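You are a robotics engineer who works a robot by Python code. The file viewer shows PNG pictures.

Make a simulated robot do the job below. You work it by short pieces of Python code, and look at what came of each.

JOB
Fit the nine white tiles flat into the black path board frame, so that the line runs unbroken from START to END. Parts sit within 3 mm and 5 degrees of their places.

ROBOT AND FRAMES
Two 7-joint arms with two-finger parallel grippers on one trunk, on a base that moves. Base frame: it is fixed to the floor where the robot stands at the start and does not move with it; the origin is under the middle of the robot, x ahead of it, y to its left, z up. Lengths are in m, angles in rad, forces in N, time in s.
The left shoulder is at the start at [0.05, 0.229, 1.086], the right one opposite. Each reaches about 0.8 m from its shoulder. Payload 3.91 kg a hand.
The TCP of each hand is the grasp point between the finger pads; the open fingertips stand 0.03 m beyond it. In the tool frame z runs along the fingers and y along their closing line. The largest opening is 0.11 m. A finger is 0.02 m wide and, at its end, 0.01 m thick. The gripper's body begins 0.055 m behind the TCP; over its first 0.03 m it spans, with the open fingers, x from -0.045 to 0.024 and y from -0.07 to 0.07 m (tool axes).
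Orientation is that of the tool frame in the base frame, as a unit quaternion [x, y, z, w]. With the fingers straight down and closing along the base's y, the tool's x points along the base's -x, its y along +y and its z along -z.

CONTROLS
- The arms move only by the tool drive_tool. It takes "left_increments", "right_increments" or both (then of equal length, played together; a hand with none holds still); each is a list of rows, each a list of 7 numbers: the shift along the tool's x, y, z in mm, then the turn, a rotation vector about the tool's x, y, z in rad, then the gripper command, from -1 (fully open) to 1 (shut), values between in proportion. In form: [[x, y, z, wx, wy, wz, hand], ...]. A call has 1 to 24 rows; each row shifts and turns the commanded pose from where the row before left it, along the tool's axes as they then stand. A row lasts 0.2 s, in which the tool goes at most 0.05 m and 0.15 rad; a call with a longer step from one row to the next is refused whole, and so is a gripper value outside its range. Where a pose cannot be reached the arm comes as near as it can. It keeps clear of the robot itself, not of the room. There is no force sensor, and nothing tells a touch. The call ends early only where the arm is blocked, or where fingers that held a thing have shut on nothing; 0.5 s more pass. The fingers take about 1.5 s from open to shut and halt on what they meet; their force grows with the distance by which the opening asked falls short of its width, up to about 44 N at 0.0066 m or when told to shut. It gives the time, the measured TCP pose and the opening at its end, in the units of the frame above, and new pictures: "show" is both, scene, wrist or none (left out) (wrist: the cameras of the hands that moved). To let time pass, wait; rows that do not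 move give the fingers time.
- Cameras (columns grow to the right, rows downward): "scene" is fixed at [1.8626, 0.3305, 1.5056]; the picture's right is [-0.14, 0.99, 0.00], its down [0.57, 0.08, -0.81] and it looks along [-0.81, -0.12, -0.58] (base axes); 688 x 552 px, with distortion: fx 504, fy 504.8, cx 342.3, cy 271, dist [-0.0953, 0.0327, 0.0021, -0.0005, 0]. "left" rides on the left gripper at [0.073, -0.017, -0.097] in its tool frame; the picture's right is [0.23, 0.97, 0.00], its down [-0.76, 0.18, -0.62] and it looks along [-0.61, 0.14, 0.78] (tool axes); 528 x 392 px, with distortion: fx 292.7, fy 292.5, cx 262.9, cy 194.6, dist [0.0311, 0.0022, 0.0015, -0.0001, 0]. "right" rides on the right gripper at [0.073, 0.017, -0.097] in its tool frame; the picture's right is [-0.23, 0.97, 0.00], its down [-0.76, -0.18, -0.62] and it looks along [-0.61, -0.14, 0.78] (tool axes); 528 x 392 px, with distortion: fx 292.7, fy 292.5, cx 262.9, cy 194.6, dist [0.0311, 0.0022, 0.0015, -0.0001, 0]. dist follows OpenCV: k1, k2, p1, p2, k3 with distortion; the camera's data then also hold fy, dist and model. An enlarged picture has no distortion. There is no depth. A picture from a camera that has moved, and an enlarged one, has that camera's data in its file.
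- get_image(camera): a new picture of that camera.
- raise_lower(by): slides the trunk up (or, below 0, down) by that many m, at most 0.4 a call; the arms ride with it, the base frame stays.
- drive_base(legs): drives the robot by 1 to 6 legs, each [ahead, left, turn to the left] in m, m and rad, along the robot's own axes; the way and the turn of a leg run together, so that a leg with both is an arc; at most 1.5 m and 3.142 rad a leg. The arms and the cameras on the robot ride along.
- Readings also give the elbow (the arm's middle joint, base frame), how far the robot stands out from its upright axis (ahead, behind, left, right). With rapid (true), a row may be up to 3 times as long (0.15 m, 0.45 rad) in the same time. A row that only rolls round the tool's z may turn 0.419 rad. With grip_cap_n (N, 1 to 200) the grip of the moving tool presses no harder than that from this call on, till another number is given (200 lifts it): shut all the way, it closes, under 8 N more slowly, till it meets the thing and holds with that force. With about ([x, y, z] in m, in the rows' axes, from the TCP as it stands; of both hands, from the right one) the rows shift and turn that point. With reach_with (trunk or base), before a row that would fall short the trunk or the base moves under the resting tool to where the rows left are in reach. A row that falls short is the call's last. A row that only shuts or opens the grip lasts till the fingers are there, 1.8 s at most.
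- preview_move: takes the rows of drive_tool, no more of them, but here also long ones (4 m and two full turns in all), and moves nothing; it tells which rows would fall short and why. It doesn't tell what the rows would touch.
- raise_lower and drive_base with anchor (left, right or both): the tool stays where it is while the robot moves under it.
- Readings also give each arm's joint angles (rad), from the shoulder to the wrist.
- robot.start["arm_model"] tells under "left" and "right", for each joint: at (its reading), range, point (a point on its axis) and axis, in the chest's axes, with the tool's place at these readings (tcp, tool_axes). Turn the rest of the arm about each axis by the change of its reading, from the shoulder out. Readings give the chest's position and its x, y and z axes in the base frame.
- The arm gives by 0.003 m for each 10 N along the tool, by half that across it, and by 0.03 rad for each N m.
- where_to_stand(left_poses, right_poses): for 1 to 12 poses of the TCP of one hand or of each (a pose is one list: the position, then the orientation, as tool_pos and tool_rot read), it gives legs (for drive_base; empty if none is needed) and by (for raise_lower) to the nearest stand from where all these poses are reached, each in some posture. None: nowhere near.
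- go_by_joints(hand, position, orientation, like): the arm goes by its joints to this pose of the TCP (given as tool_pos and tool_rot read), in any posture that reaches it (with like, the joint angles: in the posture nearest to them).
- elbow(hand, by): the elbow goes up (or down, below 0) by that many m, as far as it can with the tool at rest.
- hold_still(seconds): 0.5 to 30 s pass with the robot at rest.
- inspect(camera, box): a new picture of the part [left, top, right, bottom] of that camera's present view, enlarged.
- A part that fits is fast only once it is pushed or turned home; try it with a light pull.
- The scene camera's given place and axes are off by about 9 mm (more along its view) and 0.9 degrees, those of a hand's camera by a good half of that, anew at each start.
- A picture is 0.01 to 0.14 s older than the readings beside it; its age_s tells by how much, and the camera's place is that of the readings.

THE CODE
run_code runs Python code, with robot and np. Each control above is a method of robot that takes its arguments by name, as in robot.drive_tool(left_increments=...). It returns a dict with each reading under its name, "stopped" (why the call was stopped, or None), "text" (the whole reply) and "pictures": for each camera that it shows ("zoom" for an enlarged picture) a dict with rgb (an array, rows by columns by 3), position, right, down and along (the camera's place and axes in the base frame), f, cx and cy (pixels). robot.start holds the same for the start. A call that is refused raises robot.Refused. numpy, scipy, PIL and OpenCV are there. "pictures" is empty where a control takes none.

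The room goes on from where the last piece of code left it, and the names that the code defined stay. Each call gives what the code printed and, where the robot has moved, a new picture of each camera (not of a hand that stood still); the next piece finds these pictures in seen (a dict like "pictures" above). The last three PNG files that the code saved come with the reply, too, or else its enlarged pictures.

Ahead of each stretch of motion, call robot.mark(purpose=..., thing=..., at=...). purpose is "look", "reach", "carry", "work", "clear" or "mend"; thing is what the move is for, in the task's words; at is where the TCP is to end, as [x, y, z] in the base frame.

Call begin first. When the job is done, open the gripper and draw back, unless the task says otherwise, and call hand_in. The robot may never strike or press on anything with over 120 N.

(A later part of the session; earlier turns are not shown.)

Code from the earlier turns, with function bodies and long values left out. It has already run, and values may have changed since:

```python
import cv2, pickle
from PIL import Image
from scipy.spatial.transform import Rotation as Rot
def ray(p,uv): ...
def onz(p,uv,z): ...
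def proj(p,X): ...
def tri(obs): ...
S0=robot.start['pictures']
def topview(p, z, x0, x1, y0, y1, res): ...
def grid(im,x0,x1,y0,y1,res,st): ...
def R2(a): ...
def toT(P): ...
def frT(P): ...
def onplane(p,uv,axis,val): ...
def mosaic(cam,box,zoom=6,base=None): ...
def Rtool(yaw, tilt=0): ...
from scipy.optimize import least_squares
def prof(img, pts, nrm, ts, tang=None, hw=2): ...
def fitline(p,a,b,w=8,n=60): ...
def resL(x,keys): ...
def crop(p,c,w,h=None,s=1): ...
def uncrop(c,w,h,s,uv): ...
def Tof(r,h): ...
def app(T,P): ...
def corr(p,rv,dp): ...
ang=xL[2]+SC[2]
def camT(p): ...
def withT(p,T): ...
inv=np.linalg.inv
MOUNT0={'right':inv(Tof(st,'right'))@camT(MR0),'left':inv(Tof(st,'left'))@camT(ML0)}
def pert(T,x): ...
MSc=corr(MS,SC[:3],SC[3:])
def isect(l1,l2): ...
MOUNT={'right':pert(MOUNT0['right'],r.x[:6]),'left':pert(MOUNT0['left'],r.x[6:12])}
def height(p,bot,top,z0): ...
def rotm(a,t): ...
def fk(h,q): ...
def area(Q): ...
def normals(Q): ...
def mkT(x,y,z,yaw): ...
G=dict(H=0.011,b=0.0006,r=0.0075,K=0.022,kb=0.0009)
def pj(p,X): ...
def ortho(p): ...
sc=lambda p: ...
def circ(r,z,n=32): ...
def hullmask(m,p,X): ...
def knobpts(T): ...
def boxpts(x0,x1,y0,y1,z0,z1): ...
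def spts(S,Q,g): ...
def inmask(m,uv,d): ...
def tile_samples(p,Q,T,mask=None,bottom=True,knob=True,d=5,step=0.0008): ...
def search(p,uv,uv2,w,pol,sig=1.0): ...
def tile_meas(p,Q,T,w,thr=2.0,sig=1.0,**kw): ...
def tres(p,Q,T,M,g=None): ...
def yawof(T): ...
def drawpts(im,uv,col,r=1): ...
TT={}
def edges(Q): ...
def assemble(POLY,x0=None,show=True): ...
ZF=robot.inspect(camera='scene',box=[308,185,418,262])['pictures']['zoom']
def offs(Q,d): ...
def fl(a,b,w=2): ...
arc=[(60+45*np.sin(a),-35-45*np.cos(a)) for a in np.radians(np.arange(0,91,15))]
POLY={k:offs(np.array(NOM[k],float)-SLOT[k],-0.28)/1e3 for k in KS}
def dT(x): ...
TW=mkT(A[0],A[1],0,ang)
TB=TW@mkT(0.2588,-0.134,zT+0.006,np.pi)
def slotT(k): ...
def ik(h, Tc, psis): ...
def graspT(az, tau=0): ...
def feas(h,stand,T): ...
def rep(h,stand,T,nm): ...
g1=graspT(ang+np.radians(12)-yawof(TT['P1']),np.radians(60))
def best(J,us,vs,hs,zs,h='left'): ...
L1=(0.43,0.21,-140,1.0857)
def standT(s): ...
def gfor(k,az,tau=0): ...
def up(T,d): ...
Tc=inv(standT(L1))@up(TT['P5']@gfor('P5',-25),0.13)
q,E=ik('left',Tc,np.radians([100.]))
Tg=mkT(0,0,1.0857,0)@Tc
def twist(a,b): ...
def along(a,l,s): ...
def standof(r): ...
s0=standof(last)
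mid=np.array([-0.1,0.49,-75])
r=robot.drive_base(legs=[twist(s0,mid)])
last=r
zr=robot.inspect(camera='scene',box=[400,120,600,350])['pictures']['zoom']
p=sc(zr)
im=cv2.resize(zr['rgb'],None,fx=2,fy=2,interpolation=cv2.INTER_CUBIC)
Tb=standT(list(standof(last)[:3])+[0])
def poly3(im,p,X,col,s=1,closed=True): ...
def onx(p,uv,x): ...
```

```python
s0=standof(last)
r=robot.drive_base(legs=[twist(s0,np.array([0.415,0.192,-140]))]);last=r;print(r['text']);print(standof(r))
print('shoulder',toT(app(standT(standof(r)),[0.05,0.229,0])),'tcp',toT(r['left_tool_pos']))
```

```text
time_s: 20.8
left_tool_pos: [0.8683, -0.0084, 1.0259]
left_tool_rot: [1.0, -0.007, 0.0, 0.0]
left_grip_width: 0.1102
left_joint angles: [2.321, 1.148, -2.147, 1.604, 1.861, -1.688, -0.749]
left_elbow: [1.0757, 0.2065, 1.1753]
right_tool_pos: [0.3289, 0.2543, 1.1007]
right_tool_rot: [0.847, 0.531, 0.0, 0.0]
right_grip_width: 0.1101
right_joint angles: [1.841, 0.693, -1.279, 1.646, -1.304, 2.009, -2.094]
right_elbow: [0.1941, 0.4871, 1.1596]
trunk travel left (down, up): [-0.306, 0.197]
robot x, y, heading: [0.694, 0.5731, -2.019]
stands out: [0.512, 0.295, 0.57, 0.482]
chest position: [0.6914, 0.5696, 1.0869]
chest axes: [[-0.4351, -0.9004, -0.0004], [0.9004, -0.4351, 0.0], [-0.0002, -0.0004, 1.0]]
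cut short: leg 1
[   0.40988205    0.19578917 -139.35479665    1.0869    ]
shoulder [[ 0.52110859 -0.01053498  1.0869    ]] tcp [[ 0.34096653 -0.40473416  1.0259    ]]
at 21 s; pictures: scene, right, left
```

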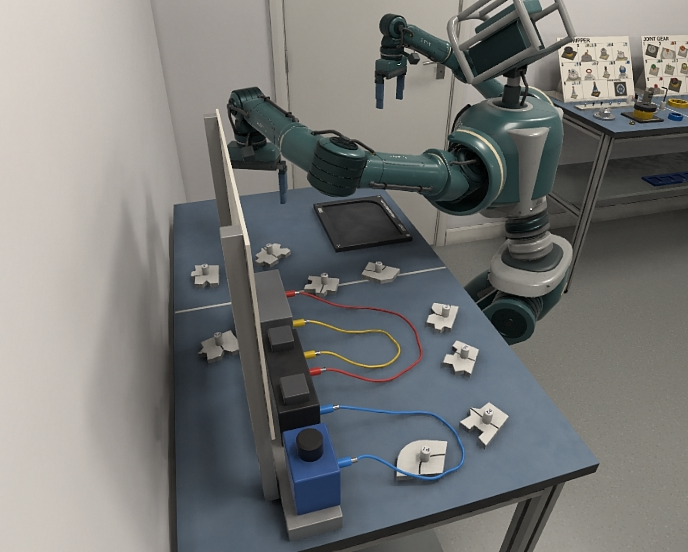

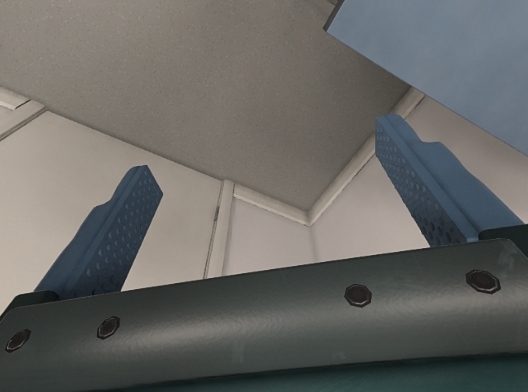

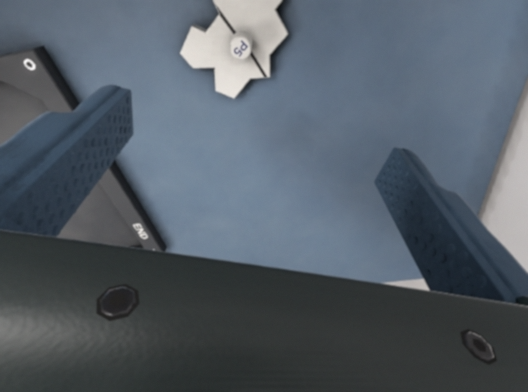

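```python
RAW={'scene':S0['scene'],'left':S0['left']}
def campose(cam):
    return camT(sc(RAW['scene'])) if cam=='scene' else Tof(last,'left')@MOUNT['left']
def shot(cam,X,mg=6,T=None):
    W,H=(688,552) if cam=='scene' else (528,392);T=campose(cam) if T is None else T
    uv=proj(withT(RAW[cam],T),X);lo=uv.min(0)-mg;hi=uv.max(0)+mg
    lo=np.clip(lo,0,[W-30,H-30]);hi=np.clip(hi,lo+20,[W,H])
    return boxshot(cam,[int(lo[0]),int(lo[1]),int(hi[0]),int(hi[1])],T)
def boxshot(cam,box,T=None):
    z=robot.inspect(camera=cam,box=box)['pictures']['zoom'];q=withT(z,campose(cam) if T is None else T);q['rawT']=camT(z);q['cam']=cam;return q
def tilepts(k,T): return np.vstack([app(T,np.c_[POLY[k],np.full(len(POLY[k]),z)]) for z in(0,G['H'])]+[knobpts(T)])
def gripmask(p,Tt,w,m=None):
    m=np.zeros(p['rgb'].shape[:2],np.uint8) if m is None else m
    for s in(-1,1):
        hullmask(m,p,app(Tt,boxpts(-.0108,.0108,s*(w/2-.001),s*(w/2+.0115),-.005,.031)))
        hullmask(m,p,app(Tt,boxpts(-.0115,.0115,s*(w/2-.001),s*(w/2+.0155),-.056,.001)))
    hullmask(m,p,app(Tt,boxpts(-.045,.0245,-.065,.065,-.075 if p['cam']=='left' else -.12,-.0545)))
    return m
def fit_tile(p,k,T,ws=(25,12,6,3),sd=(5,5,5,.05,.05,.05),mask=None,**kw):
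    T0=T.copy();x=np.zeros(6);Q=POLY[k];sca=np.array([1e-3]*3+[0.02]*3);sd=np.array(sd)*[1e-3,1e-3,1e-3,1,1,1]
    for w in ws:
        M=tile_meas(p,Q,T,w,mask=mask,sig=1.3,bottom=w<7,knob=w<7,**kw)
        r=least_squares(lambda x:np.r_[tres(p,Q,T0@dT(x*sca),M)/2,x*sca/sd],x,loss='soft_l1',f_scale=0.3 if w<7 else 1);x=r.x;T=T0@dT(x*sca)
    return T,M,np.median(abs(tres(p,Q,T,M)))
def sh(T): return np.r_[T[:3,3]*1e3,np.degrees(Rot.from_matrix(T[:3,:3]).as_rotvec())].round(2).tolist()
p=shot('left',tilepts('P5',TT['P5']));print(p['f'],sh(inv(MOUNT0['left'])@inv(Tof(last,'left'))@p['rawT']))
T,M,e=fit_tile(p,'P5',TT['P5']);print(e,sh(inv(TW)@T),sh(inv(TW)@TT['P5']))
im=p['rgb'].copy();drawpts(im,pj(p,app(T,spts(M[0],POLY['P5'],G))),(255,0,0))
def show(im,nm=[0]):
    nm[0]+=1;Image.fromarray(im).save(f'v{nm[0]}.png')
show(cv2.resize(im,None,fx=2,fy=2))
z=shot('scene',np.array([last['left_tool_pos'],last['left_elbow']]),40);show(z['rgb'])
```

```text
1101.9 [-0.74, 0.68, 2.77, 0.17, -0.15, -0.01]
0.2327762424554912 [355.82, -390.2, 849.81, 0.06, -0.05, 125.16] [354.36, -389.73, 850.0, 0.0, 0.0, 125.32]
at 21 s; pictures: v1.png, v2.png
```

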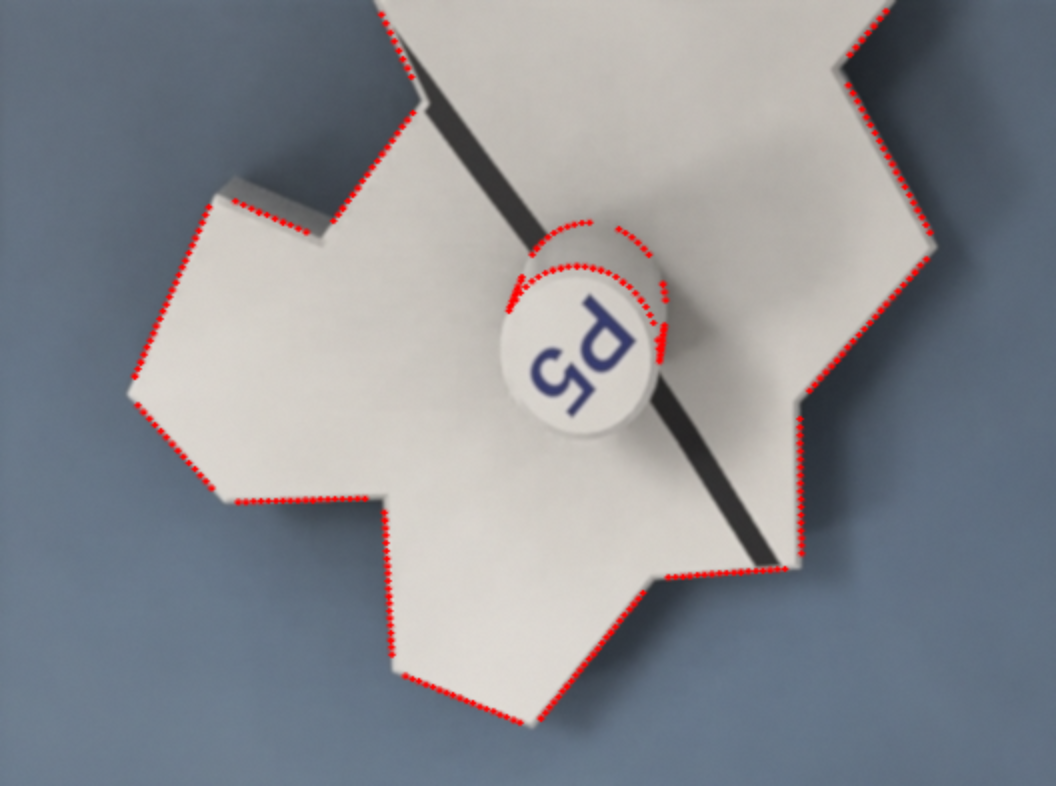

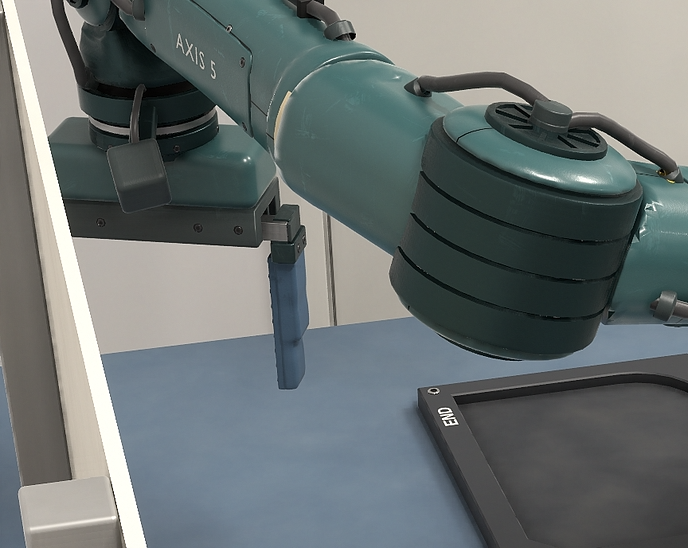

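```python
from scipy.spatial.transform import Slerp
from scipy.special import comb
MN=MOUNT0['left'].copy();MN[:3,3]=[0.073,-0.017,-0.097]
def bez(P,n=300):
    P=np.array(P);d=len(P)-1;s=np.linspace(0,1,n)[:,None]
    return sum(comb(d,i)*s**i*(1-s)**(d-i)*P[i] for i in range(d+1))
def rounded(P,rad):
    P=[np.array(p,float) for p in P];out=[];cur=P[0];rad=np.broadcast_to(rad,(max(len(P)-2,0),))
    for i in range(1,len(P)-1):
        a=P[i]-cur;b=P[i+1]-P[i];la=np.linalg.norm(a);lb=np.linalg.norm(b)
        ra=min(rad[i-1],la);rb=min(rad[i-1],lb*(0.5 if i<len(P)-2 else 1))
        s=P[i]-a/max(la,1e-9)*ra;e=P[i]+b/lb*rb;out+=[np.linspace(cur,s,40),bez([s,P[i],e],60)];cur=e
    out.append(np.linspace(cur,P[-1],40));return np.vstack(out)
def timed(P,Ra,Rb,r0=0.0,r1=1.0,v0=0.012,v1=0.008,vmax=0.047,acc=0.012,wmax=0.145):
    s=np.r_[0,np.cumsum(np.linalg.norm(np.diff(P,axis=0),axis=1)+1e-9)];L=s[-1];ss=np.linspace(0,L,600)
    P=np.c_[[np.interp(ss,s,P[:,i]) for i in range(3)]].T
    u=np.clip((ss/L-r0)/(r1-r0),0,1);u=0.5*u+0.5*u*u*(3-2*u)
    rv=(Rot.from_matrix(Ra).inv()*Rot.from_matrix(Rb)).as_rotvec()
    v=np.minimum(vmax,np.minimum(np.sqrt(v0**2+2*acc*ss),np.sqrt(v1**2+2*acc*(L-ss))))
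    c=np.r_[0,np.cumsum(np.maximum(np.diff(ss)/v[1:],np.diff(u)*np.linalg.norm(rv)/wmax))];n=max(1,int(np.ceil(c[-1])))
    out=[]
    for t in np.linspace(0,c[-1],n+1)[1:]:
        T=np.eye(4);T[:3,3]=[np.interp(t,c,P[:,i]) for i in range(3)];T[:3,:3]=Ra@Rot.from_rotvec(rv*np.interp(t,c,u)).as_matrix();out.append(T)
    return out
gc=lambda w:float(np.clip(1-2*w/0.11,-1,1))
def rows(T0,Ts,g):
    out=[];g=np.broadcast_to(g,(len(Ts),))
    for T,gg in zip(Ts,g):
        d=inv(T0)@T;out.append([float(a) for a in np.r_[d[:3,3]*1e3,Rot.from_matrix(d[:3,:3]).as_rotvec(),gg]]);T0=T
    return out
def status(r):
    print('t',r['time_s'],'stopped',r['stopped'],'tcp',toT(r['left_tool_pos'])[0].round(4),'err',sh(inv(CMD)@Tof(r,'left')),'w',r['left_grip_width'],'q',r['left_joint angles'],'elbow',toT(r['left_elbow'])[0].round(3),'chest',standof(r).round(3))
    ex=[l for l in r['text'].split('\n') if l.split(':')[0] not in robot.start]
    if ex:print(ex)
def go(Ts,g,check=True,**kw):
    global CMD,last
    rw=rows(CMD,Ts,g);assert len(rw)<=24,len(rw)
    if check:
        pv=robot.preview_move(left_increments=rw,**{k:v for k,v in kw.items() if k=='right_increments'})
        assert 'every row is in reach' in pv['text'],pv['text']
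    r=robot.drive_tool(left_increments=rw,**kw);last=r;CMD=Ts[-1].copy();print(len(rw),'rows',end=' ');status(r);return r
def avgT(a,b,w=0.5):
    d=inv(a)@b;return a@dT(np.r_[d[:3,3],Rot.from_matrix(d[:3,:3]).as_rotvec()]*w)
Test=TT['P5']@inv(T)@Tof(last,'left')
CMD=np.eye(4);CMD[:3,3]=Test[:3,3];CMD[:3,:3]=Rtool(yawof(Test)+np.pi).as_matrix()
print(sh(inv(CMD)@Tof(last,'left')),sh(inv(CMD)@p['rawT']@inv(MN)))
Tg=TT['P5']@gfor('P5',-25)
robot.mark(purpose='reach',thing='white tile P5',at=Tg[:3,3].tolist())
go(timed(bez([CMD[:3,3],Tg[:3,3]+[0,0,0.08],Tg[:3,3]+[0,0,0.04],Tg[:3,3]]),CMD[:3,:3],Tg[:3,:3],acc=0.006),gc(0.032))
def campose(cam):
    return camT(sc(RAW['scene'])) if cam=='scene' else CMD@MOUNT['left']
p=shot('left',tilepts('P5',TT['P5']));m=gripmask(p,CMD,last['left_grip_width'])
T,M,e=fit_tile(p,'P5',TT['P5'],mask=m);print(e,sh(inv(TW)@T),sh(inv(CMD)@T))
im=p['rgb'].copy();drawpts(im,pj(p,app(T,spts(M[0],POLY['P5'],G))),(255,0,0));im[cv2.Canny(m,50,100)>0]=(0,255,0);show(cv2.resize(im,None,fx=2,fy=2))
```

```text
[1.62, -0.07, 0.2, 0.0, 0.0, 0.16] [0.09, -1.04, 1.62, 0.15, 0.14, 0.25]
7 rows t 22.7 stopped None tcp [ 0.3562 -0.3901  0.8955] err [1.81, -0.44, 0.0, 0.12, 0.23, 0.28] w 0.0323 q [2.025, 1.286, -2.115, 1.782, 1.67, -1.445, -0.696] elbow [ 0.64  -0.296  1.128] chest [   0.411    0.197 -139.35     1.085]
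["left joints allow a turn about the tool's z of: [2.269, -3.665]"]
0.30959239464331134 [354.16, -390.06, 849.65, 0.25, 0.24, 125.54] [-0.05, 0.39, 45.85, -45.73, 173.93, -0.37]
at 23 s; pictures: scene, left, v3.png
```

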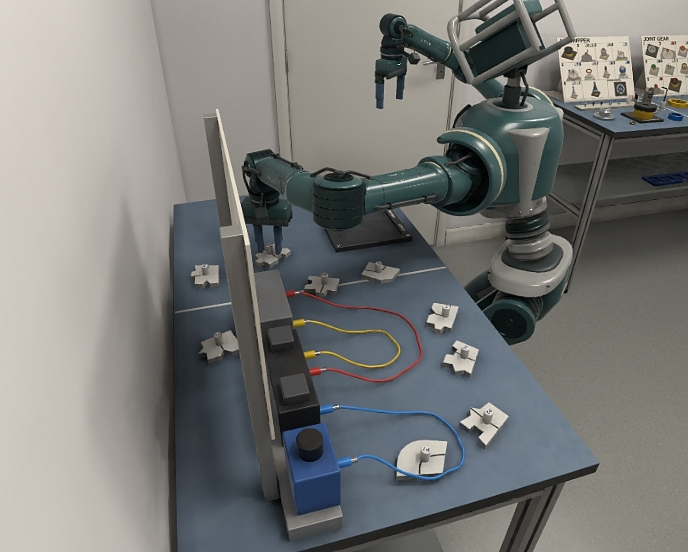

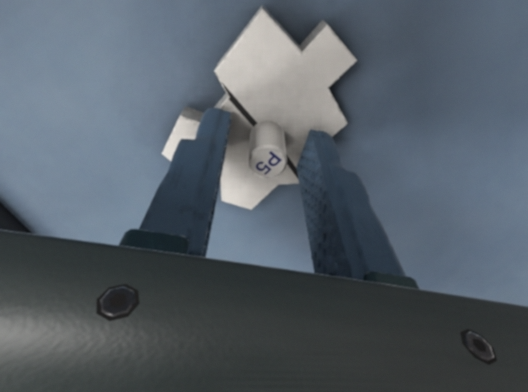

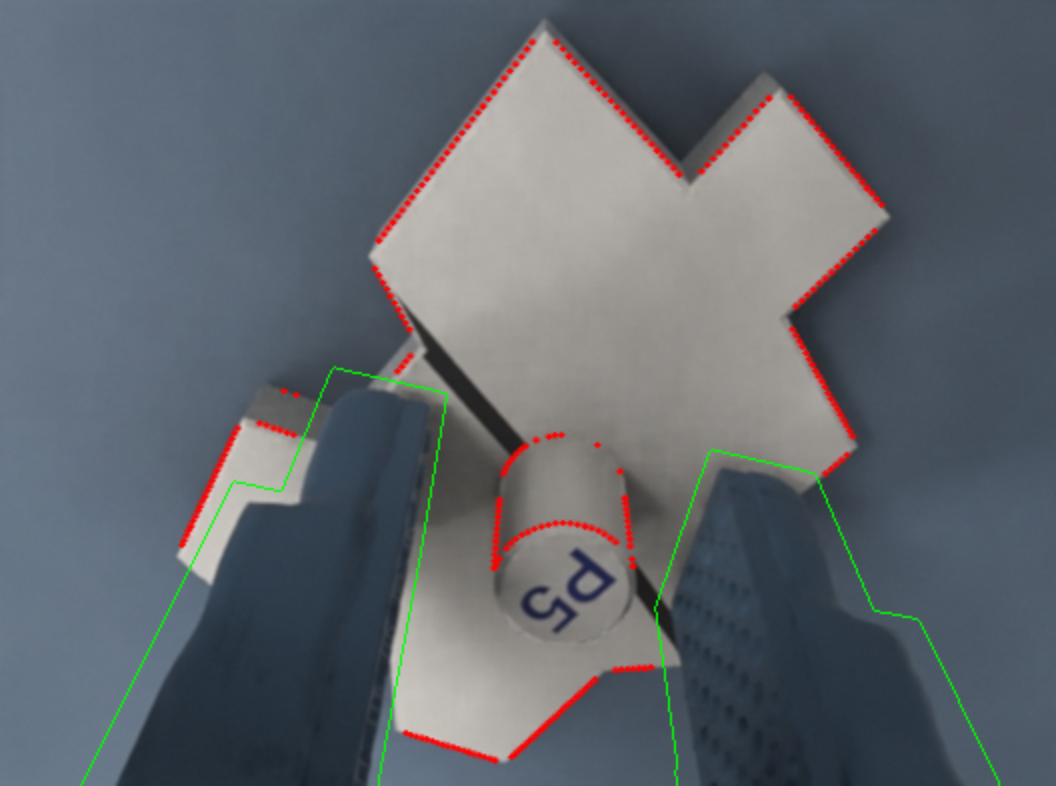

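```python
GH=inv(CMD)@T   # tile in tool
def grip():
    global last
    r=robot.drive_tool(left_increments=[[0,0,0,0,0,0,1]]);last=r;status(r)
grip()
p=shot('left',tilepts('P5',TT['P5']));m=gripmask(p,CMD,last['left_grip_width'])
T,M,e=fit_tile(p,'P5',T,mask=m,ws=(12,6,3));print(e,sh(inv(TW)@T),sh(inv(CMD)@T))
GH=inv(CMD)@T
def flat(T): return mkT(*T[:3,3],yawof(T))
Tg=up(slotT('P5'),0.006)@inv(flat(T))@CMD
robot.mark(purpose='carry',thing='white tile P5',at=up(Tg,-0.006)[:3,3].tolist())
a,b=CMD[:3,3],Tg[:3,3]
go(timed(rounded([a,a+[0,0,0.05],b+[0,0,0.04],b],0.04),CMD[:3,:3],Tg[:3,:3],0.05,0.92),1)
```

```text
t 23.4 stopped None tcp [ 0.3566 -0.3899  0.8972] err [2.1, -0.74, -1.7, 0.12, 0.23, 0.28] w 0.0135 q [2.026, 1.286, -2.115, 1.782, 1.67, -1.449, -0.698] elbow [ 0.64  -0.296  1.128] chest [   0.411    0.197 -139.35     1.085]
["left joints allow a turn about the tool's z of: [2.269, -3.665]"]
0.3242398205688129 [354.63, -389.86, 848.72, -0.07, 0.55, 125.74] [0.3, 0.0, 46.78, 45.42, -174.01, 0.67]
11 rows t 26.0 stopped None tcp [ 0.2639 -0.1386  0.909 ] err [3.68, 0.34, -0.22, 0.26, 0.26, 0.25] w 0.0135 q [2.047, 0.799, -2.042, 2.286, 1.754, -1.272, 1.176] elbow [ 0.505 -0.304  1.183] chest [   0.411    0.197 -139.342    1.086]
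["left joints allow a turn about the tool's z of: [4.189, -1.92]"]
at 26 s; pictures: scene, left, 114_zoom.png
```

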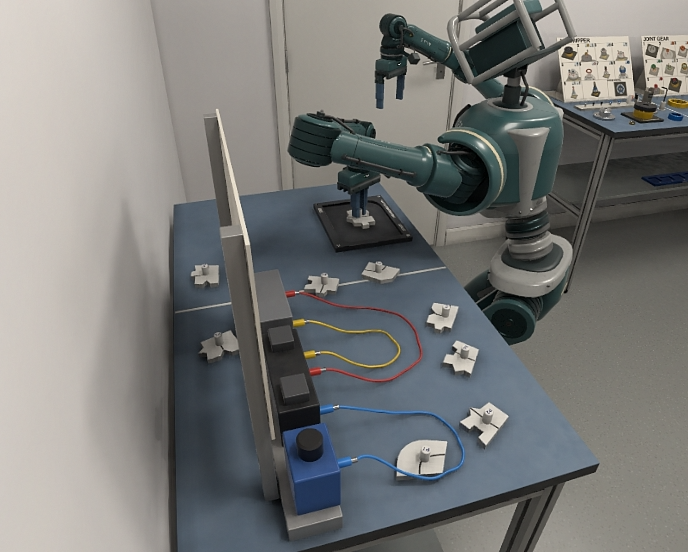

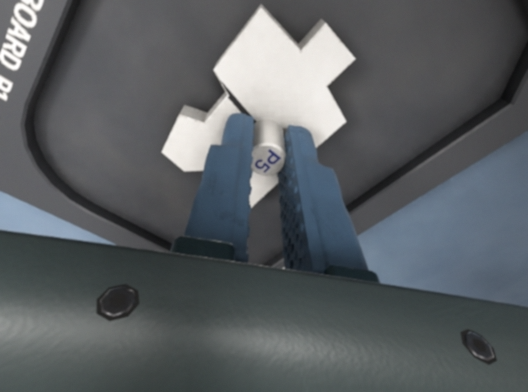

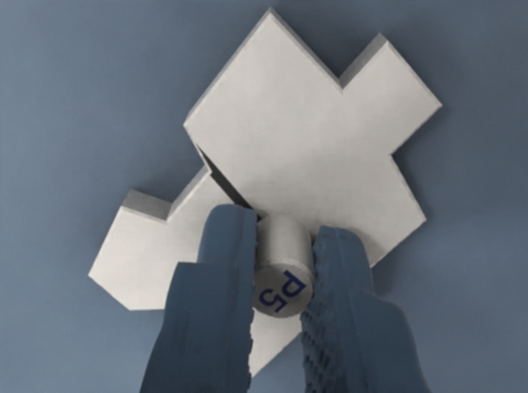

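```python
FG=dict(Wo=0.1216,Ho=0.0998,ci=0.0005,zt=0.008,zb=-0.006,b=0.001)
OUTL=np.array([(-105,-80)]+arc+[(105,80),(-85,80),(-105,60)],float)/1e3
def fpolys(g): return [np.array([[-1,-1],[1,-1],[1,1],[-1,1]])*[g['Wo'],g['Ho']],offs(OUTL,g['ci'])[::-1]]
def fpts(S,g):
    out=np.zeros((len(S),3))
    for j,Q in enumerate(fpolys(g)):
        m=S[:,3]==j;kd=S[m,0].astype(int);i=S[m,1].astype(int);n,L=normals(Q)
        out[m,:2]=Q[i]+(np.roll(Q,-1,0)-Q)[i]*S[m,2:3]-n[i]*(g['b']*(kd==1))[:,None]
        out[m,2]=np.choose(kd,[g['zt']-g['b'],g['zt'],g['zb'] if j==0 else 0])
    return out
def frame_meas(p,T,w,mask,sig=1.0,thr=1.5):
    o=app(inv(T),p['position'])[0];S=[]
    for j,Q in enumerate(fpolys(FG)):
        n,L=normals(Q)
        for i in range(len(Q)):
            hd=(o[:2]-Q[i])@n[i];vd=o[2]-FG['zt'];ss=np.arange(0.002,L[i]-0.002,0.0015)/L[i];r=hd/vd
            # polarity: sign of the brightness change going out of the solid
            if r>0.1: S+=[[2,i,s,j,1] for s in ss]+[[0,i,s,j,-1] for s in ss]
            elif r<-0.02 and j==0: S+=[[0 if r>-1 else 1,i,s,j,1] for s in ss]
    S=np.array(S);uv=pj(p,app(T,fpts(S,FG)));ok=~inmask(mask,uv,w+2)&((app(T,fpts(S,FG))-p['position'])@p['along']>0.02);S=S[ok];uv=uv[ok]
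    if not len(S):return S,uv,uv
    S2=S.copy();S2[:,2]+=0.003
    m,nr,g=search(p,uv,pj(p,app(T,fpts(S2,FG))),w,S[:,4],sig);ok=g>thr
    return S[ok],m[ok],nr[ok]
def fres(p,T,M,g=None): return ((pj(p,app(T,fpts(M[0],g or FG)))-M[1])*M[2]).sum(1)
pf=sc(ZF);z0=np.zeros(pf['rgb'].shape[:2],np.uint8)
for it in range(2):
    M=frame_meas(pf,TB,3,z0)
    def un(x):
        g=dict(FG)
        for i,k in enumerate(('Wo','Ho','ci')):g[k]+=x[3+i]/1e3
        return TB@mkT(x[0]/1e3,x[1]/1e3,0,x[2]/100),g
    r=least_squares(lambda x:fres(pf,un(x)[0],M,un(x)[1]),np.zeros(6),loss='soft_l1',f_scale=0.3);TB,FG=un(r.x)
print(sh(inv(TW)@TB),FG)
def byedge(M,res,cols):
    for key in np.unique(M[0][:,cols],axis=0):
        m=(M[0][:,cols]==key).all(1);print(key.astype(int).tolist(),m.sum(),np.median(res[m]).round(2),res[m].std().round(2),end=' | ')
    print()
byedge(M,r.fun,[3,1,0])
ps=boxshot('scene',[308,180,418,262])
mh=mosaic('left',[0,0,528,300],2.6);mh=withT(mh,campose('left'))
Th=CMD@GH
im=mh['rgb'].copy()
for Q in fpolys(FG):
    for i in range(len(Q)):
        X=app(TB,np.c_[np.linspace(Q[i],Q[(i+1)%len(Q)],30),np.full(30,0.007)]);X=X[(X-mh['position'])@mh['along']>0.03];drawpts(im,pj(mh,X),(255,0,0))
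show(im);im=cv2.resize(ps['rgb'],None,fx=2,fy=2);poly3(im,ps,app(Th,np.c_[POLY['P5'],np.full(18,0.0104)]),(255,0,0),2);show(im)
```

```text
[258.35, -134.0, 856.0, 0.0, 0.0, 179.99] {'Wo': np.float64(0.12192507267499056), 'Ho': np.float64(0.09980029957210573), 'ci': np.float64(0.0001719802811003873), 'zt': 0.008, 'zb': -0.006, 'b': 0.001}
[0, 0, 0] 160 0.03 0.11 | [0, 1, 1] 131 -0.04 0.06 | [0, 2, 2] 97 -0.03 0.17 | [0, 3, 0] 131 -0.0 0.06 | [0, 3, 2] 131 0.04 0.06 | [1, 2, 0] 75 -0.09 0.05 | [1, 2, 2] 74 -0.05 0.06 | [1, 3, 0] 6 -0.06 0.04 | [1, 3, 2] 6 -0.0 0.07 | [1, 4, 0] 6 -0.05 0.07 | [1, 4, 2] 6 -0.03 0.03 | [1, 5, 0] 6 -0.02 0.05 | [1, 5, 2] 6 -0.08 0.04 | [1, 6, 0] 6 0.01 0.04 | [1, 6, 2] 6 -0.03 0.03 | [1, 7, 0] 6 0.02 0.08 | [1, 7, 2] 6 0.04 0.03 | [1, 8, 0] 6 0.03 0.03 | [1, 8, 2] 6 0.08 0.06 | [1, 9, 0] 50 -0.01 0.03 | [1, 9, 2] 102 0.06 0.09 |
at 26 s; pictures: v4.png, v5.png
```

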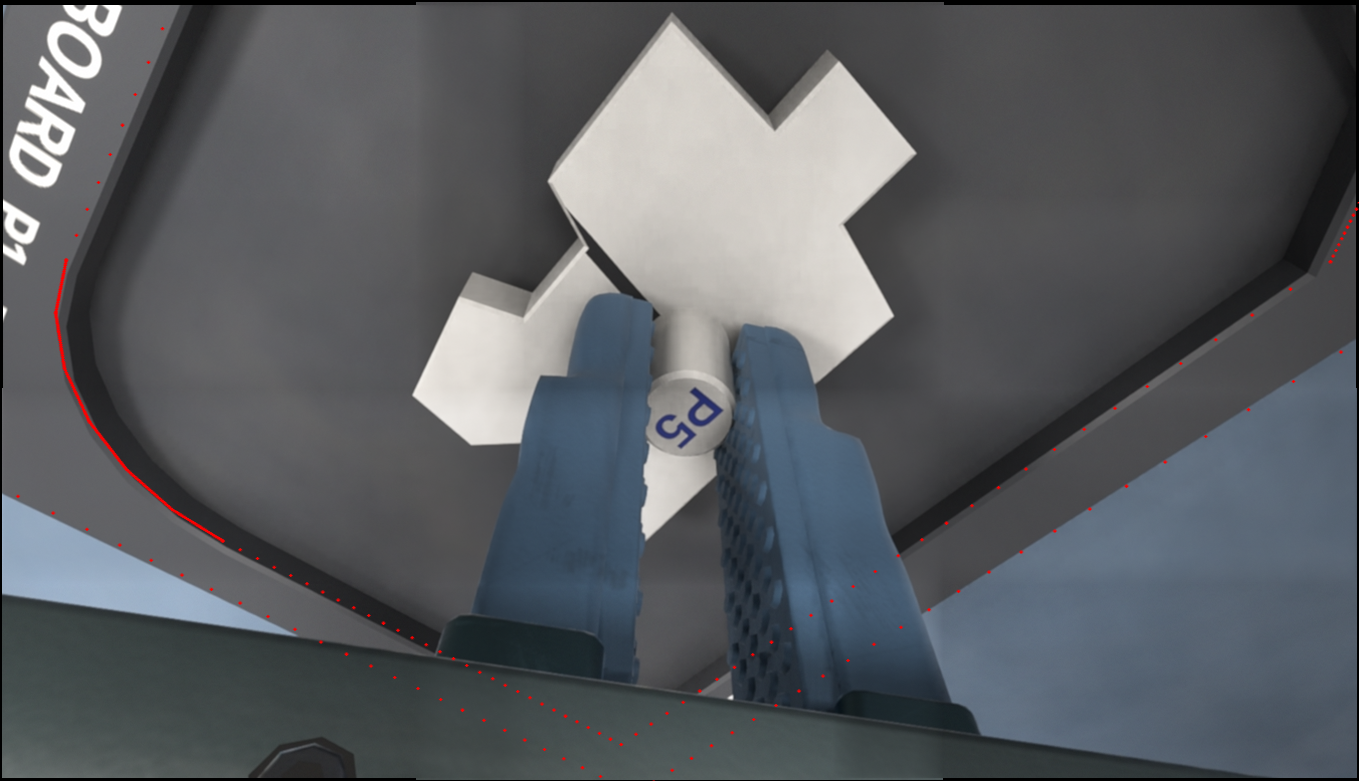

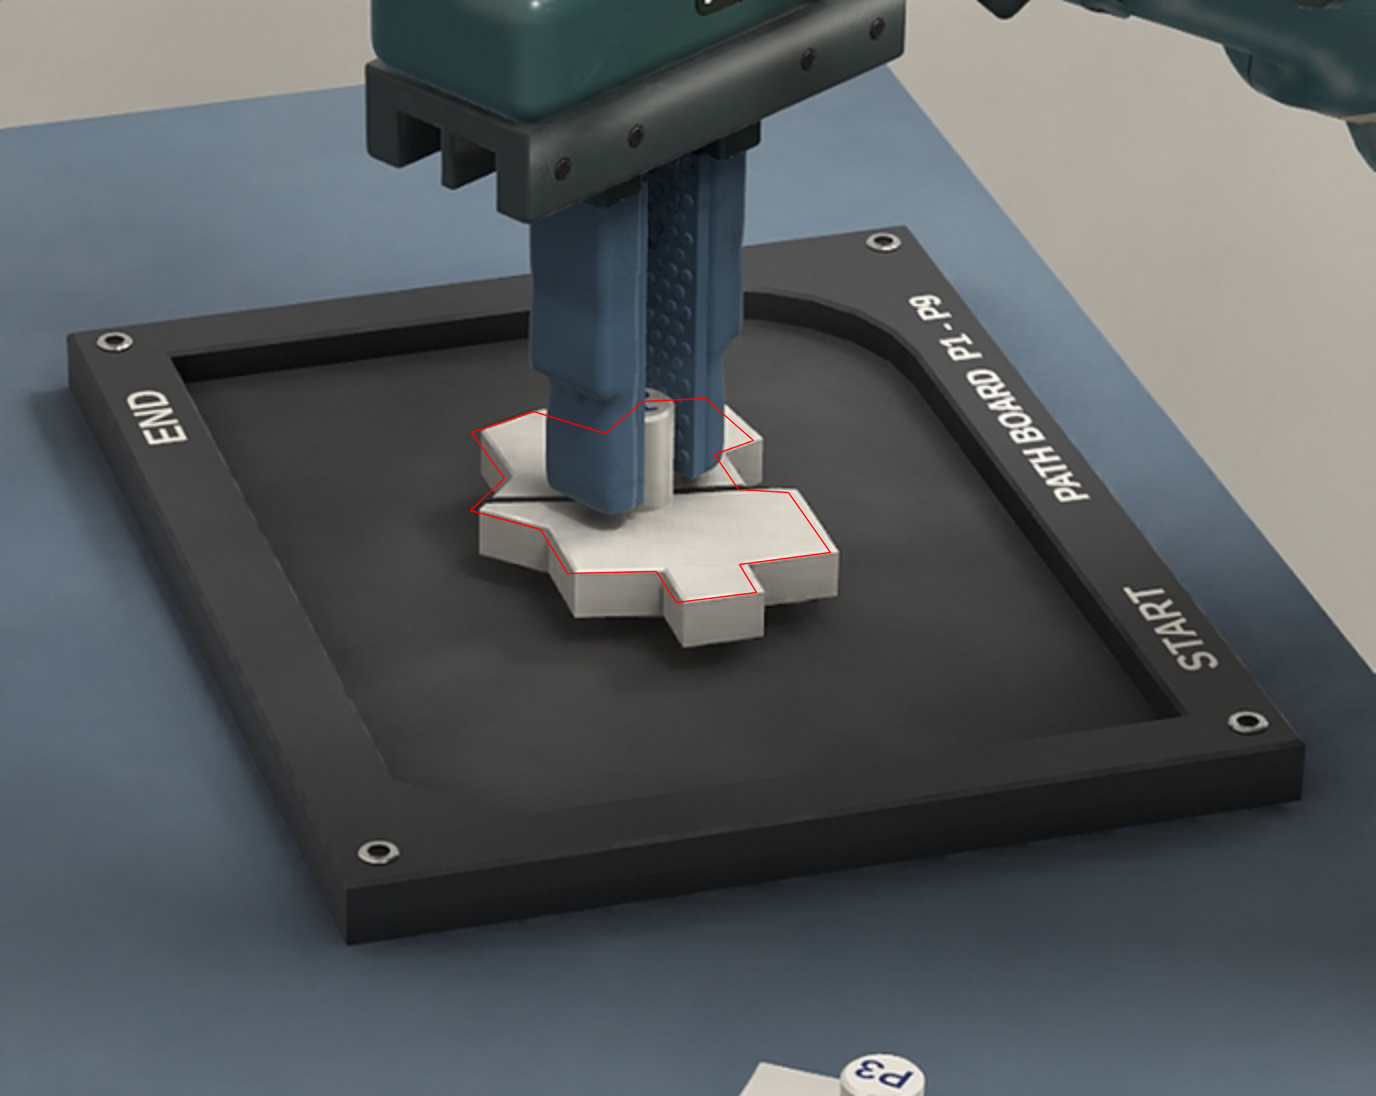

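```python
PLACED={}
def Toolread(p=None):
    T=Tof(last,'left')
    return T if p is None else avgT(T,p['rawT']@inv(MN))
def bodymask(m,p,k,T):
    Q=POLY[k];n=len(Q);a=app(T,np.c_[Q,np.zeros(n)]);b=app(T,np.c_[Q,np.full(n,G['H'])])
    if ((b-p['position'])@p['along']).min()<0.01:return
    a=pj(p,a).round().astype(np.int32);b=pj(p,b).round().astype(np.int32);cv2.fillPoly(m,[b],255)
    for i in range(n):cv2.fillConvexPoly(m,np.array([a[i],a[(i+1)%n],b[(i+1)%n],b[i]]),255)
def joint(mh,ps,Tt,w,held=None,Th=None,wins=((14,6),(7,4),(4,3),(3,2)),frame=False,verbose=False,pic=True,free=()):
    # returns tool pose, held tile pose, poses of the placed tiles
    Tt0=Tt.copy();ks=list(PLACED);P0={k:PLACED[k].copy() for k in ks};GH0=None if held is None else inv(Tt)@Th
    s6=np.array([1e-3]*3+[0.01]*3);x=np.zeros(12+6*len(ks)+4)
    def un(x):
        Tt=Tt0@dT(x[:6]*s6);P={k:P0[k]@dT(x[12+6*i:18+6*i]*s6) for i,k in enumerate(ks)}
        if held:P[held]=Tt@GH0@dT(x[6:12]*s6)
        g=dict(FG)
        for i,k in enumerate(('Wo','Ho','ci','b')):g[k]+=x[-4+i]/1e3
        return Tt,P,g,[withT(mh,Tt@MOUNT['left']),ps]
    sd=np.r_[[3,3,3,.5,.5,.5],[2,2,2,2,2,2],np.ravel([[1,1,3,5,5,2] if k in free else [1,1,.003,.003,.003,2] for k in ks]),[.5 if frame else .001]*4]
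    for wi,ww in enumerate(wins):
        Tt,P,g,cams=un(x);obs=[]
        for ci,p in enumerate(cams):
            base=gripmask(p,Tt,w,(p['rgb'].max(2)==0).astype(np.uint8)*255)
            for k in P:
                if k!=held:hullmask(base,p,knobpts(P[k]))
            mo=base.copy()
            if held:bodymask(mo,p,held,P[held]);hullmask(mo,p,knobpts(P[held]))
            mf=mo.copy()
            for k in ks:bodymask(mf,p,k,P[k])
            sig=1.2 if ci==0 else 0.8
            M=frame_meas(p,TB,ww[ci],mf,sig)
            if len(M[0]) and (ci==0 or frame):obs.append((ci,'F',M,1.0))
            for k in P:
                if ((tilepts(k,P[k])-p['position'])@p['along']).min()<0.01:continue
                try:M=tile_meas(p,POLY[k],P[k],ww[ci],thr=4,sig=sig,mask=base if k==held else mo,bottom=(k==held and not ks and wi>1),knob=False)
                except Exception as e:continue
                # leave out edges that run along a neighbour at the same height
                X=app(P[k],spts(M[0],POLY[k],G));ok=np.ones(len(X),bool)
                for j in P:
                    if j!=k and abs(P[j][2,3]-P[k][2,3])<0.004:
                        c=(POLY[j]*1e3).astype(np.float32);L=app(inv(P[j]),X)[:,:2]*1e3
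                        ok&=np.array([cv2.pointPolygonTest(c,(float(a),float(b)),True)<-2.5 for a,b in L],bool)
                if ok.sum():obs.append((ci,k,tuple(a[ok] for a in M),1.0))
                if (~ok).sum():obs.append((ci,k,tuple(a[~ok] for a in M),0.25))
        def f(x,parts=False):
            Tt,P,g,cams=un(x);o=[(fres(cams[c],TB,M,g) if k=='F' else tres(cams[c],POLY[k],P[k],M))*(1 if parts else wt) for c,k,M,wt in obs]
            return o if parts else np.concatenate(o+[x/sd*0.5])
        r=least_squares(f,x,loss='soft_l1' if wi<2 else 'cauchy',f_scale=0.5,x_scale=np.minimum(sd,1),max_nfev=30);x=r.x
    Tt,P,g,cams=un(x);res=f(x,True)
    print('  fit:',' '.join(f"{'hs'[c]}{k}:{len(a)}/{np.median(abs(a)):.2f}" for (c,k,M,wt),a in zip(obs,res) if wt==1))
    if verbose:
        for (c,k,M,wt),a in zip(obs,res):print('hs'[c],k,end=' ');byedge(M,a,[3,1,0] if k=='F' else [1,0])
    if frame:print(g)
    print('  tool-cmd',sh(inv(CMD)@Tt),'read-tool',sh(inv(Tt)@Tof(last,'left')))
    for k in P:print('  ',k,'off',sh(inv(slotT(k))@P[k]),'(held)' if k==held else '')
    if pic:
        ims=[cams[0]['rgb'].copy(),cv2.resize(ps['rgb'],None,fx=2,fy=2,interpolation=cv2.INTER_CUBIC)]
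        for c,k,M,wt in obs:
            uv=pj(cams[c],app(TB,fpts(M[0],g)) if k=='F' else app(P[k],spts(M[0],POLY[k],G)));drawpts(ims[c],(uv+.5)*(c+1)-.5,(255,0,0) if k==held else (0,200,0))
        W=min(a.shape[1] for a in ims);show(np.vstack([ims[0][:720,:W],ims[1][150:980,:W]]))
    return Tt,P,g
mh['cam']='left'
Tt=Tof(last,'left')
Tt,P,g=joint(mh,ps,Tt,0.0135,'P5',Tt@GH,frame=True,verbose=True)
print(sh(inv(Tt)@P['P5']))
```

```text
fit: hF:406/0.17 hP5:233/0.11 sF:1140/0.09 sP5:300/0.07
h F [0, 1, 1] 35 -0.05 0.06 | [0, 2, 1] 60 -0.39 0.08 | [1, 0, 0] 9 0.02 0.03 | [1, 0, 2] 16 0.09 0.3 | [1, 1, 0] 55 -0.47 0.1 | [1, 1, 2] 59 -0.04 0.12 | [1, 2, 0] 27 -0.27 0.06 | [1, 2, 2] 35 0.16 0.07 | [1, 3, 0] 6 -0.27 0.02 | [1, 3, 2] 6 0.04 0.06 | [1, 4, 0] 6 -0.19 0.03 | [1, 4, 2] 6 0.07 0.1 | [1, 5, 0] 6 -0.15 0.01 | [1, 5, 2] 6 0.16 0.04 | [1, 6, 0] 6 -0.13 0.04 | [1, 6, 2] 6 0.18 0.08 | [1, 7, 0] 6 -0.03 0.03 | [1, 7, 2] 6 0.21 0.07 | [1, 8, 0] 6 0.04 0.03 | [1, 8, 2] 5 -0.19 0.43 | [1, 9, 0] 35 0.09 0.06 | [1, 9, 2] 4 -1.04 0.16 | 
h P5 [0, 0] 16 0.13 0.12 | [1, 0] 20 -0.42 0.08 | [2, 0] 14 -0.07 0.07 | [3, 0] 19 0.09 0.02 | [4, 0] 12 -0.12 0.06 | [5, 0] 22 0.13 0.07 | [6, 0] 31 0.26 0.51 | [7, 0] 10 -0.5 0.16 | [8, 0] 17 -0.0 0.05 | [9, 0] 10 -0.16 0.04 | [9, 2] 5 -0.26 0.04 | [10, 0] 24 -0.05 0.03 | [11, 0] 14 0.01 0.03 | [12, 0] 6 -0.14 0.04 | [15, 0] 13 0.05 0.05 | 
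s F [0, 0, 0] 160 -0.01 0.28 | [0, 1, 1] 92 -0.01 0.06 | [0, 2, 0] 105 0.1 0.13 | [0, 2, 2] 158 0.1 0.18 | [0, 3, 0] 131 0.04 0.08 | [0, 3, 2] 131 0.01 0.16 | [1, 2, 0] 53 -0.07 0.06 | [1, 2, 2] 52 0.06 0.08 | [1, 5, 0] 6 0.05 0.05 | [1, 5, 2] 6 0.06 0.06 | [1, 6, 0] 6 -0.01 0.06 | [1, 6, 2] 6 0.1 0.07 | [1, 7, 0] 6 0.05 0.04 | [1, 7, 2] 6 0.13 0.04 | [1, 8, 0] 6 0.06 0.02 | [1, 8, 2] 6 0.12 0.02 | [1, 9, 0] 108 0.08 0.04 | [1, 9, 2] 102 0.18 0.2 | 
s P5 [0, 0] 22 0.22 0.08 | [0, 2] 11 0.13 0.05 | [1, 0] 20 0.01 0.05 | [1, 2] 10 -0.03 0.12 | [2, 0] 14 0.11 0.1 | [2, 2] 7 -0.01 0.03 | [3, 0] 19 -0.01 0.04 | [3, 2] 10 -0.17 0.08 | [4, 0] 12 0.02 0.1 | [5, 0] 22 -0.02 0.04 | [5, 2] 9 -0.05 0.18 | [6, 0] 31 0.0 0.07 | [7, 1] 10 0.08 0.36 | [8, 0] 7 -0.17 0.2 | [9, 0] 5 -0.05 0.04 | [10, 0] 10 -0.0 0.05 | [14, 1] 14 0.0 0.07 | [15, 0] 22 0.59 0.8 | [15, 2] 3 0.11 0.03 | [16, 0] 15 0.11 0.37 | [17, 0] 18 0.03 0.05 | [17, 2] 9 -0.2 0.09 | 
{'Wo': np.float64(0.12195708542871528), 'Ho': np.float64(0.0997683346252243), 'ci': np.float64(0.00013212999351143695), 'zt': 0.008, 'zb': -0.006, 'b': np.float64(0.0009853918016329475)}
  tool-cmd [3.2, 0.59, -1.94, 0.13, 0.35, 0.2] read-tool [0.47, -0.24, 1.72, 0.13, -0.09, 0.06]
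   P5 off [-3.47, -1.06, 7.67, -0.1, 0.05, -0.41] (held)
[-0.03, 0.07, 47.05, -45.75, 173.86, -0.2]
at 26 s; pictures: v6.png
```

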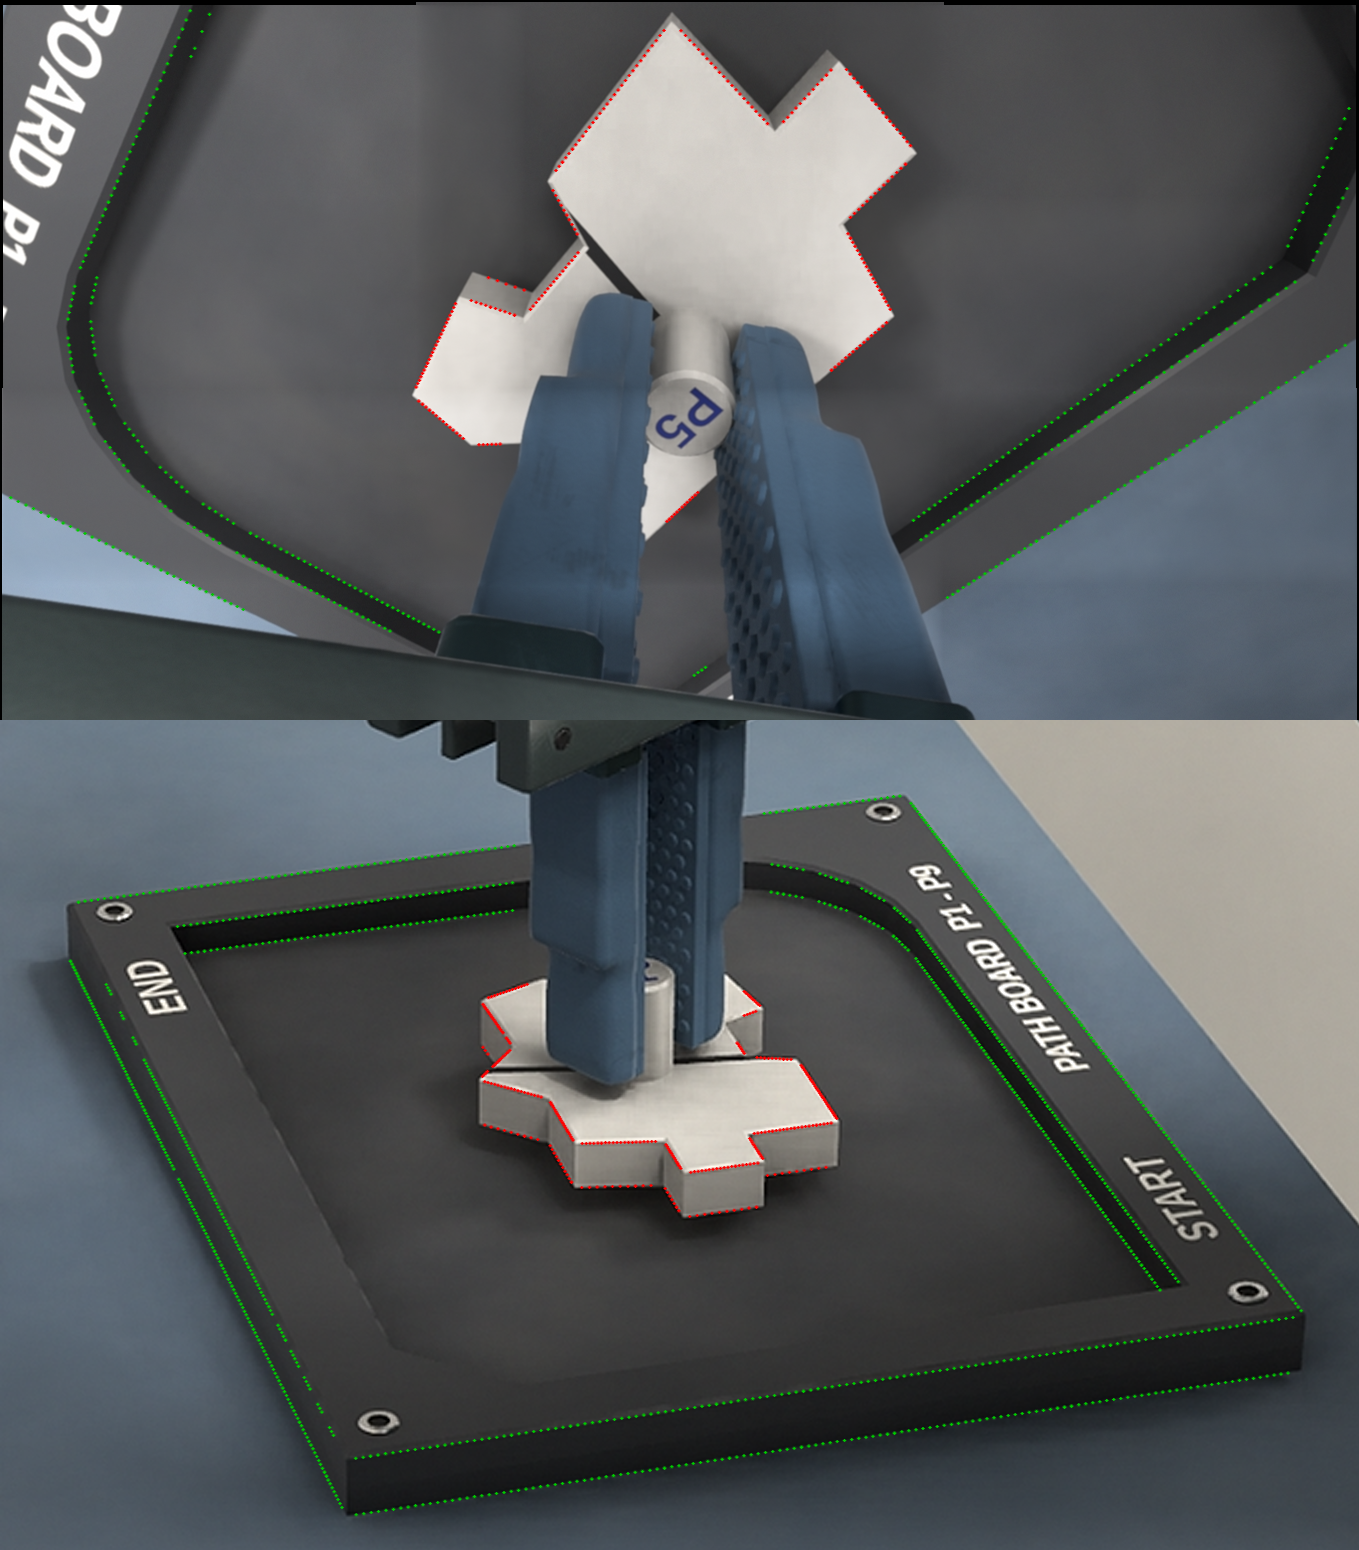

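```python
FG=g
def look(held=None,Tt=None,**kw):
    global mh,ps,TOOL,PP,GH,CMD
    ps=boxshot('scene',[308,180,418,262]);mh=mosaic('left',[0,0,528,275],2.6)
    Tt=CMD if Tt is None else Tt
    TOOL,PP,_=joint(mh,ps,Tt,last['left_grip_width'],held,Tt@GH if held else None,**kw)
    if held:GH=inv(TOOL)@PP[held];print('  in hand',sh(GH))
    for k in PLACED:PLACED[k]=PP[k]
    CMD=TOOL.copy()
CMD=Tt.copy();GH=inv(Tt)@P['P5']
def aim(k,dx=0,dy=0,dz=0,da=0): return slotT(k)@mkT(dx/1e3,dy/1e3,dz/1e3,np.radians(da))@inv(GH)
go([aim('P5',0,0,4),aim('P5',0,0,1.5)],1)
look('P5',pic=False)
```

```text
2 rows t 26.8 stopped None tcp [ 0.2603 -0.1411  0.9016] err [-0.41, 0.98, 2.95, -0.17, -0.3, 0.06] w 0.0135 q [2.032, 0.787, -2.051, 2.274, 1.73, -1.264, 1.19] elbow [ 0.497 -0.304  1.18 ] chest [   0.411    0.197 -139.35     1.086]
["left joints allow a turn about the tool's z of: [4.189, -1.92]"]
  fit: hF:368/0.20 hP5:233/0.12 sP5:294/0.10
  tool-cmd [-1.03, 0.98, 0.03, -0.33, -0.21, -0.1] read-tool [0.63, -0.02, 2.92, 0.16, -0.09, 0.16]
   P5 off [0.43, 1.67, 1.48, 0.38, -0.04, 0.11] (held)
  in hand [-0.02, 0.07, 47.03, -45.74, 173.85, -0.18]
at 27 s; pictures: scene, left, 134_zoom.png, 135_zoom.png, 136_zoom.png
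```

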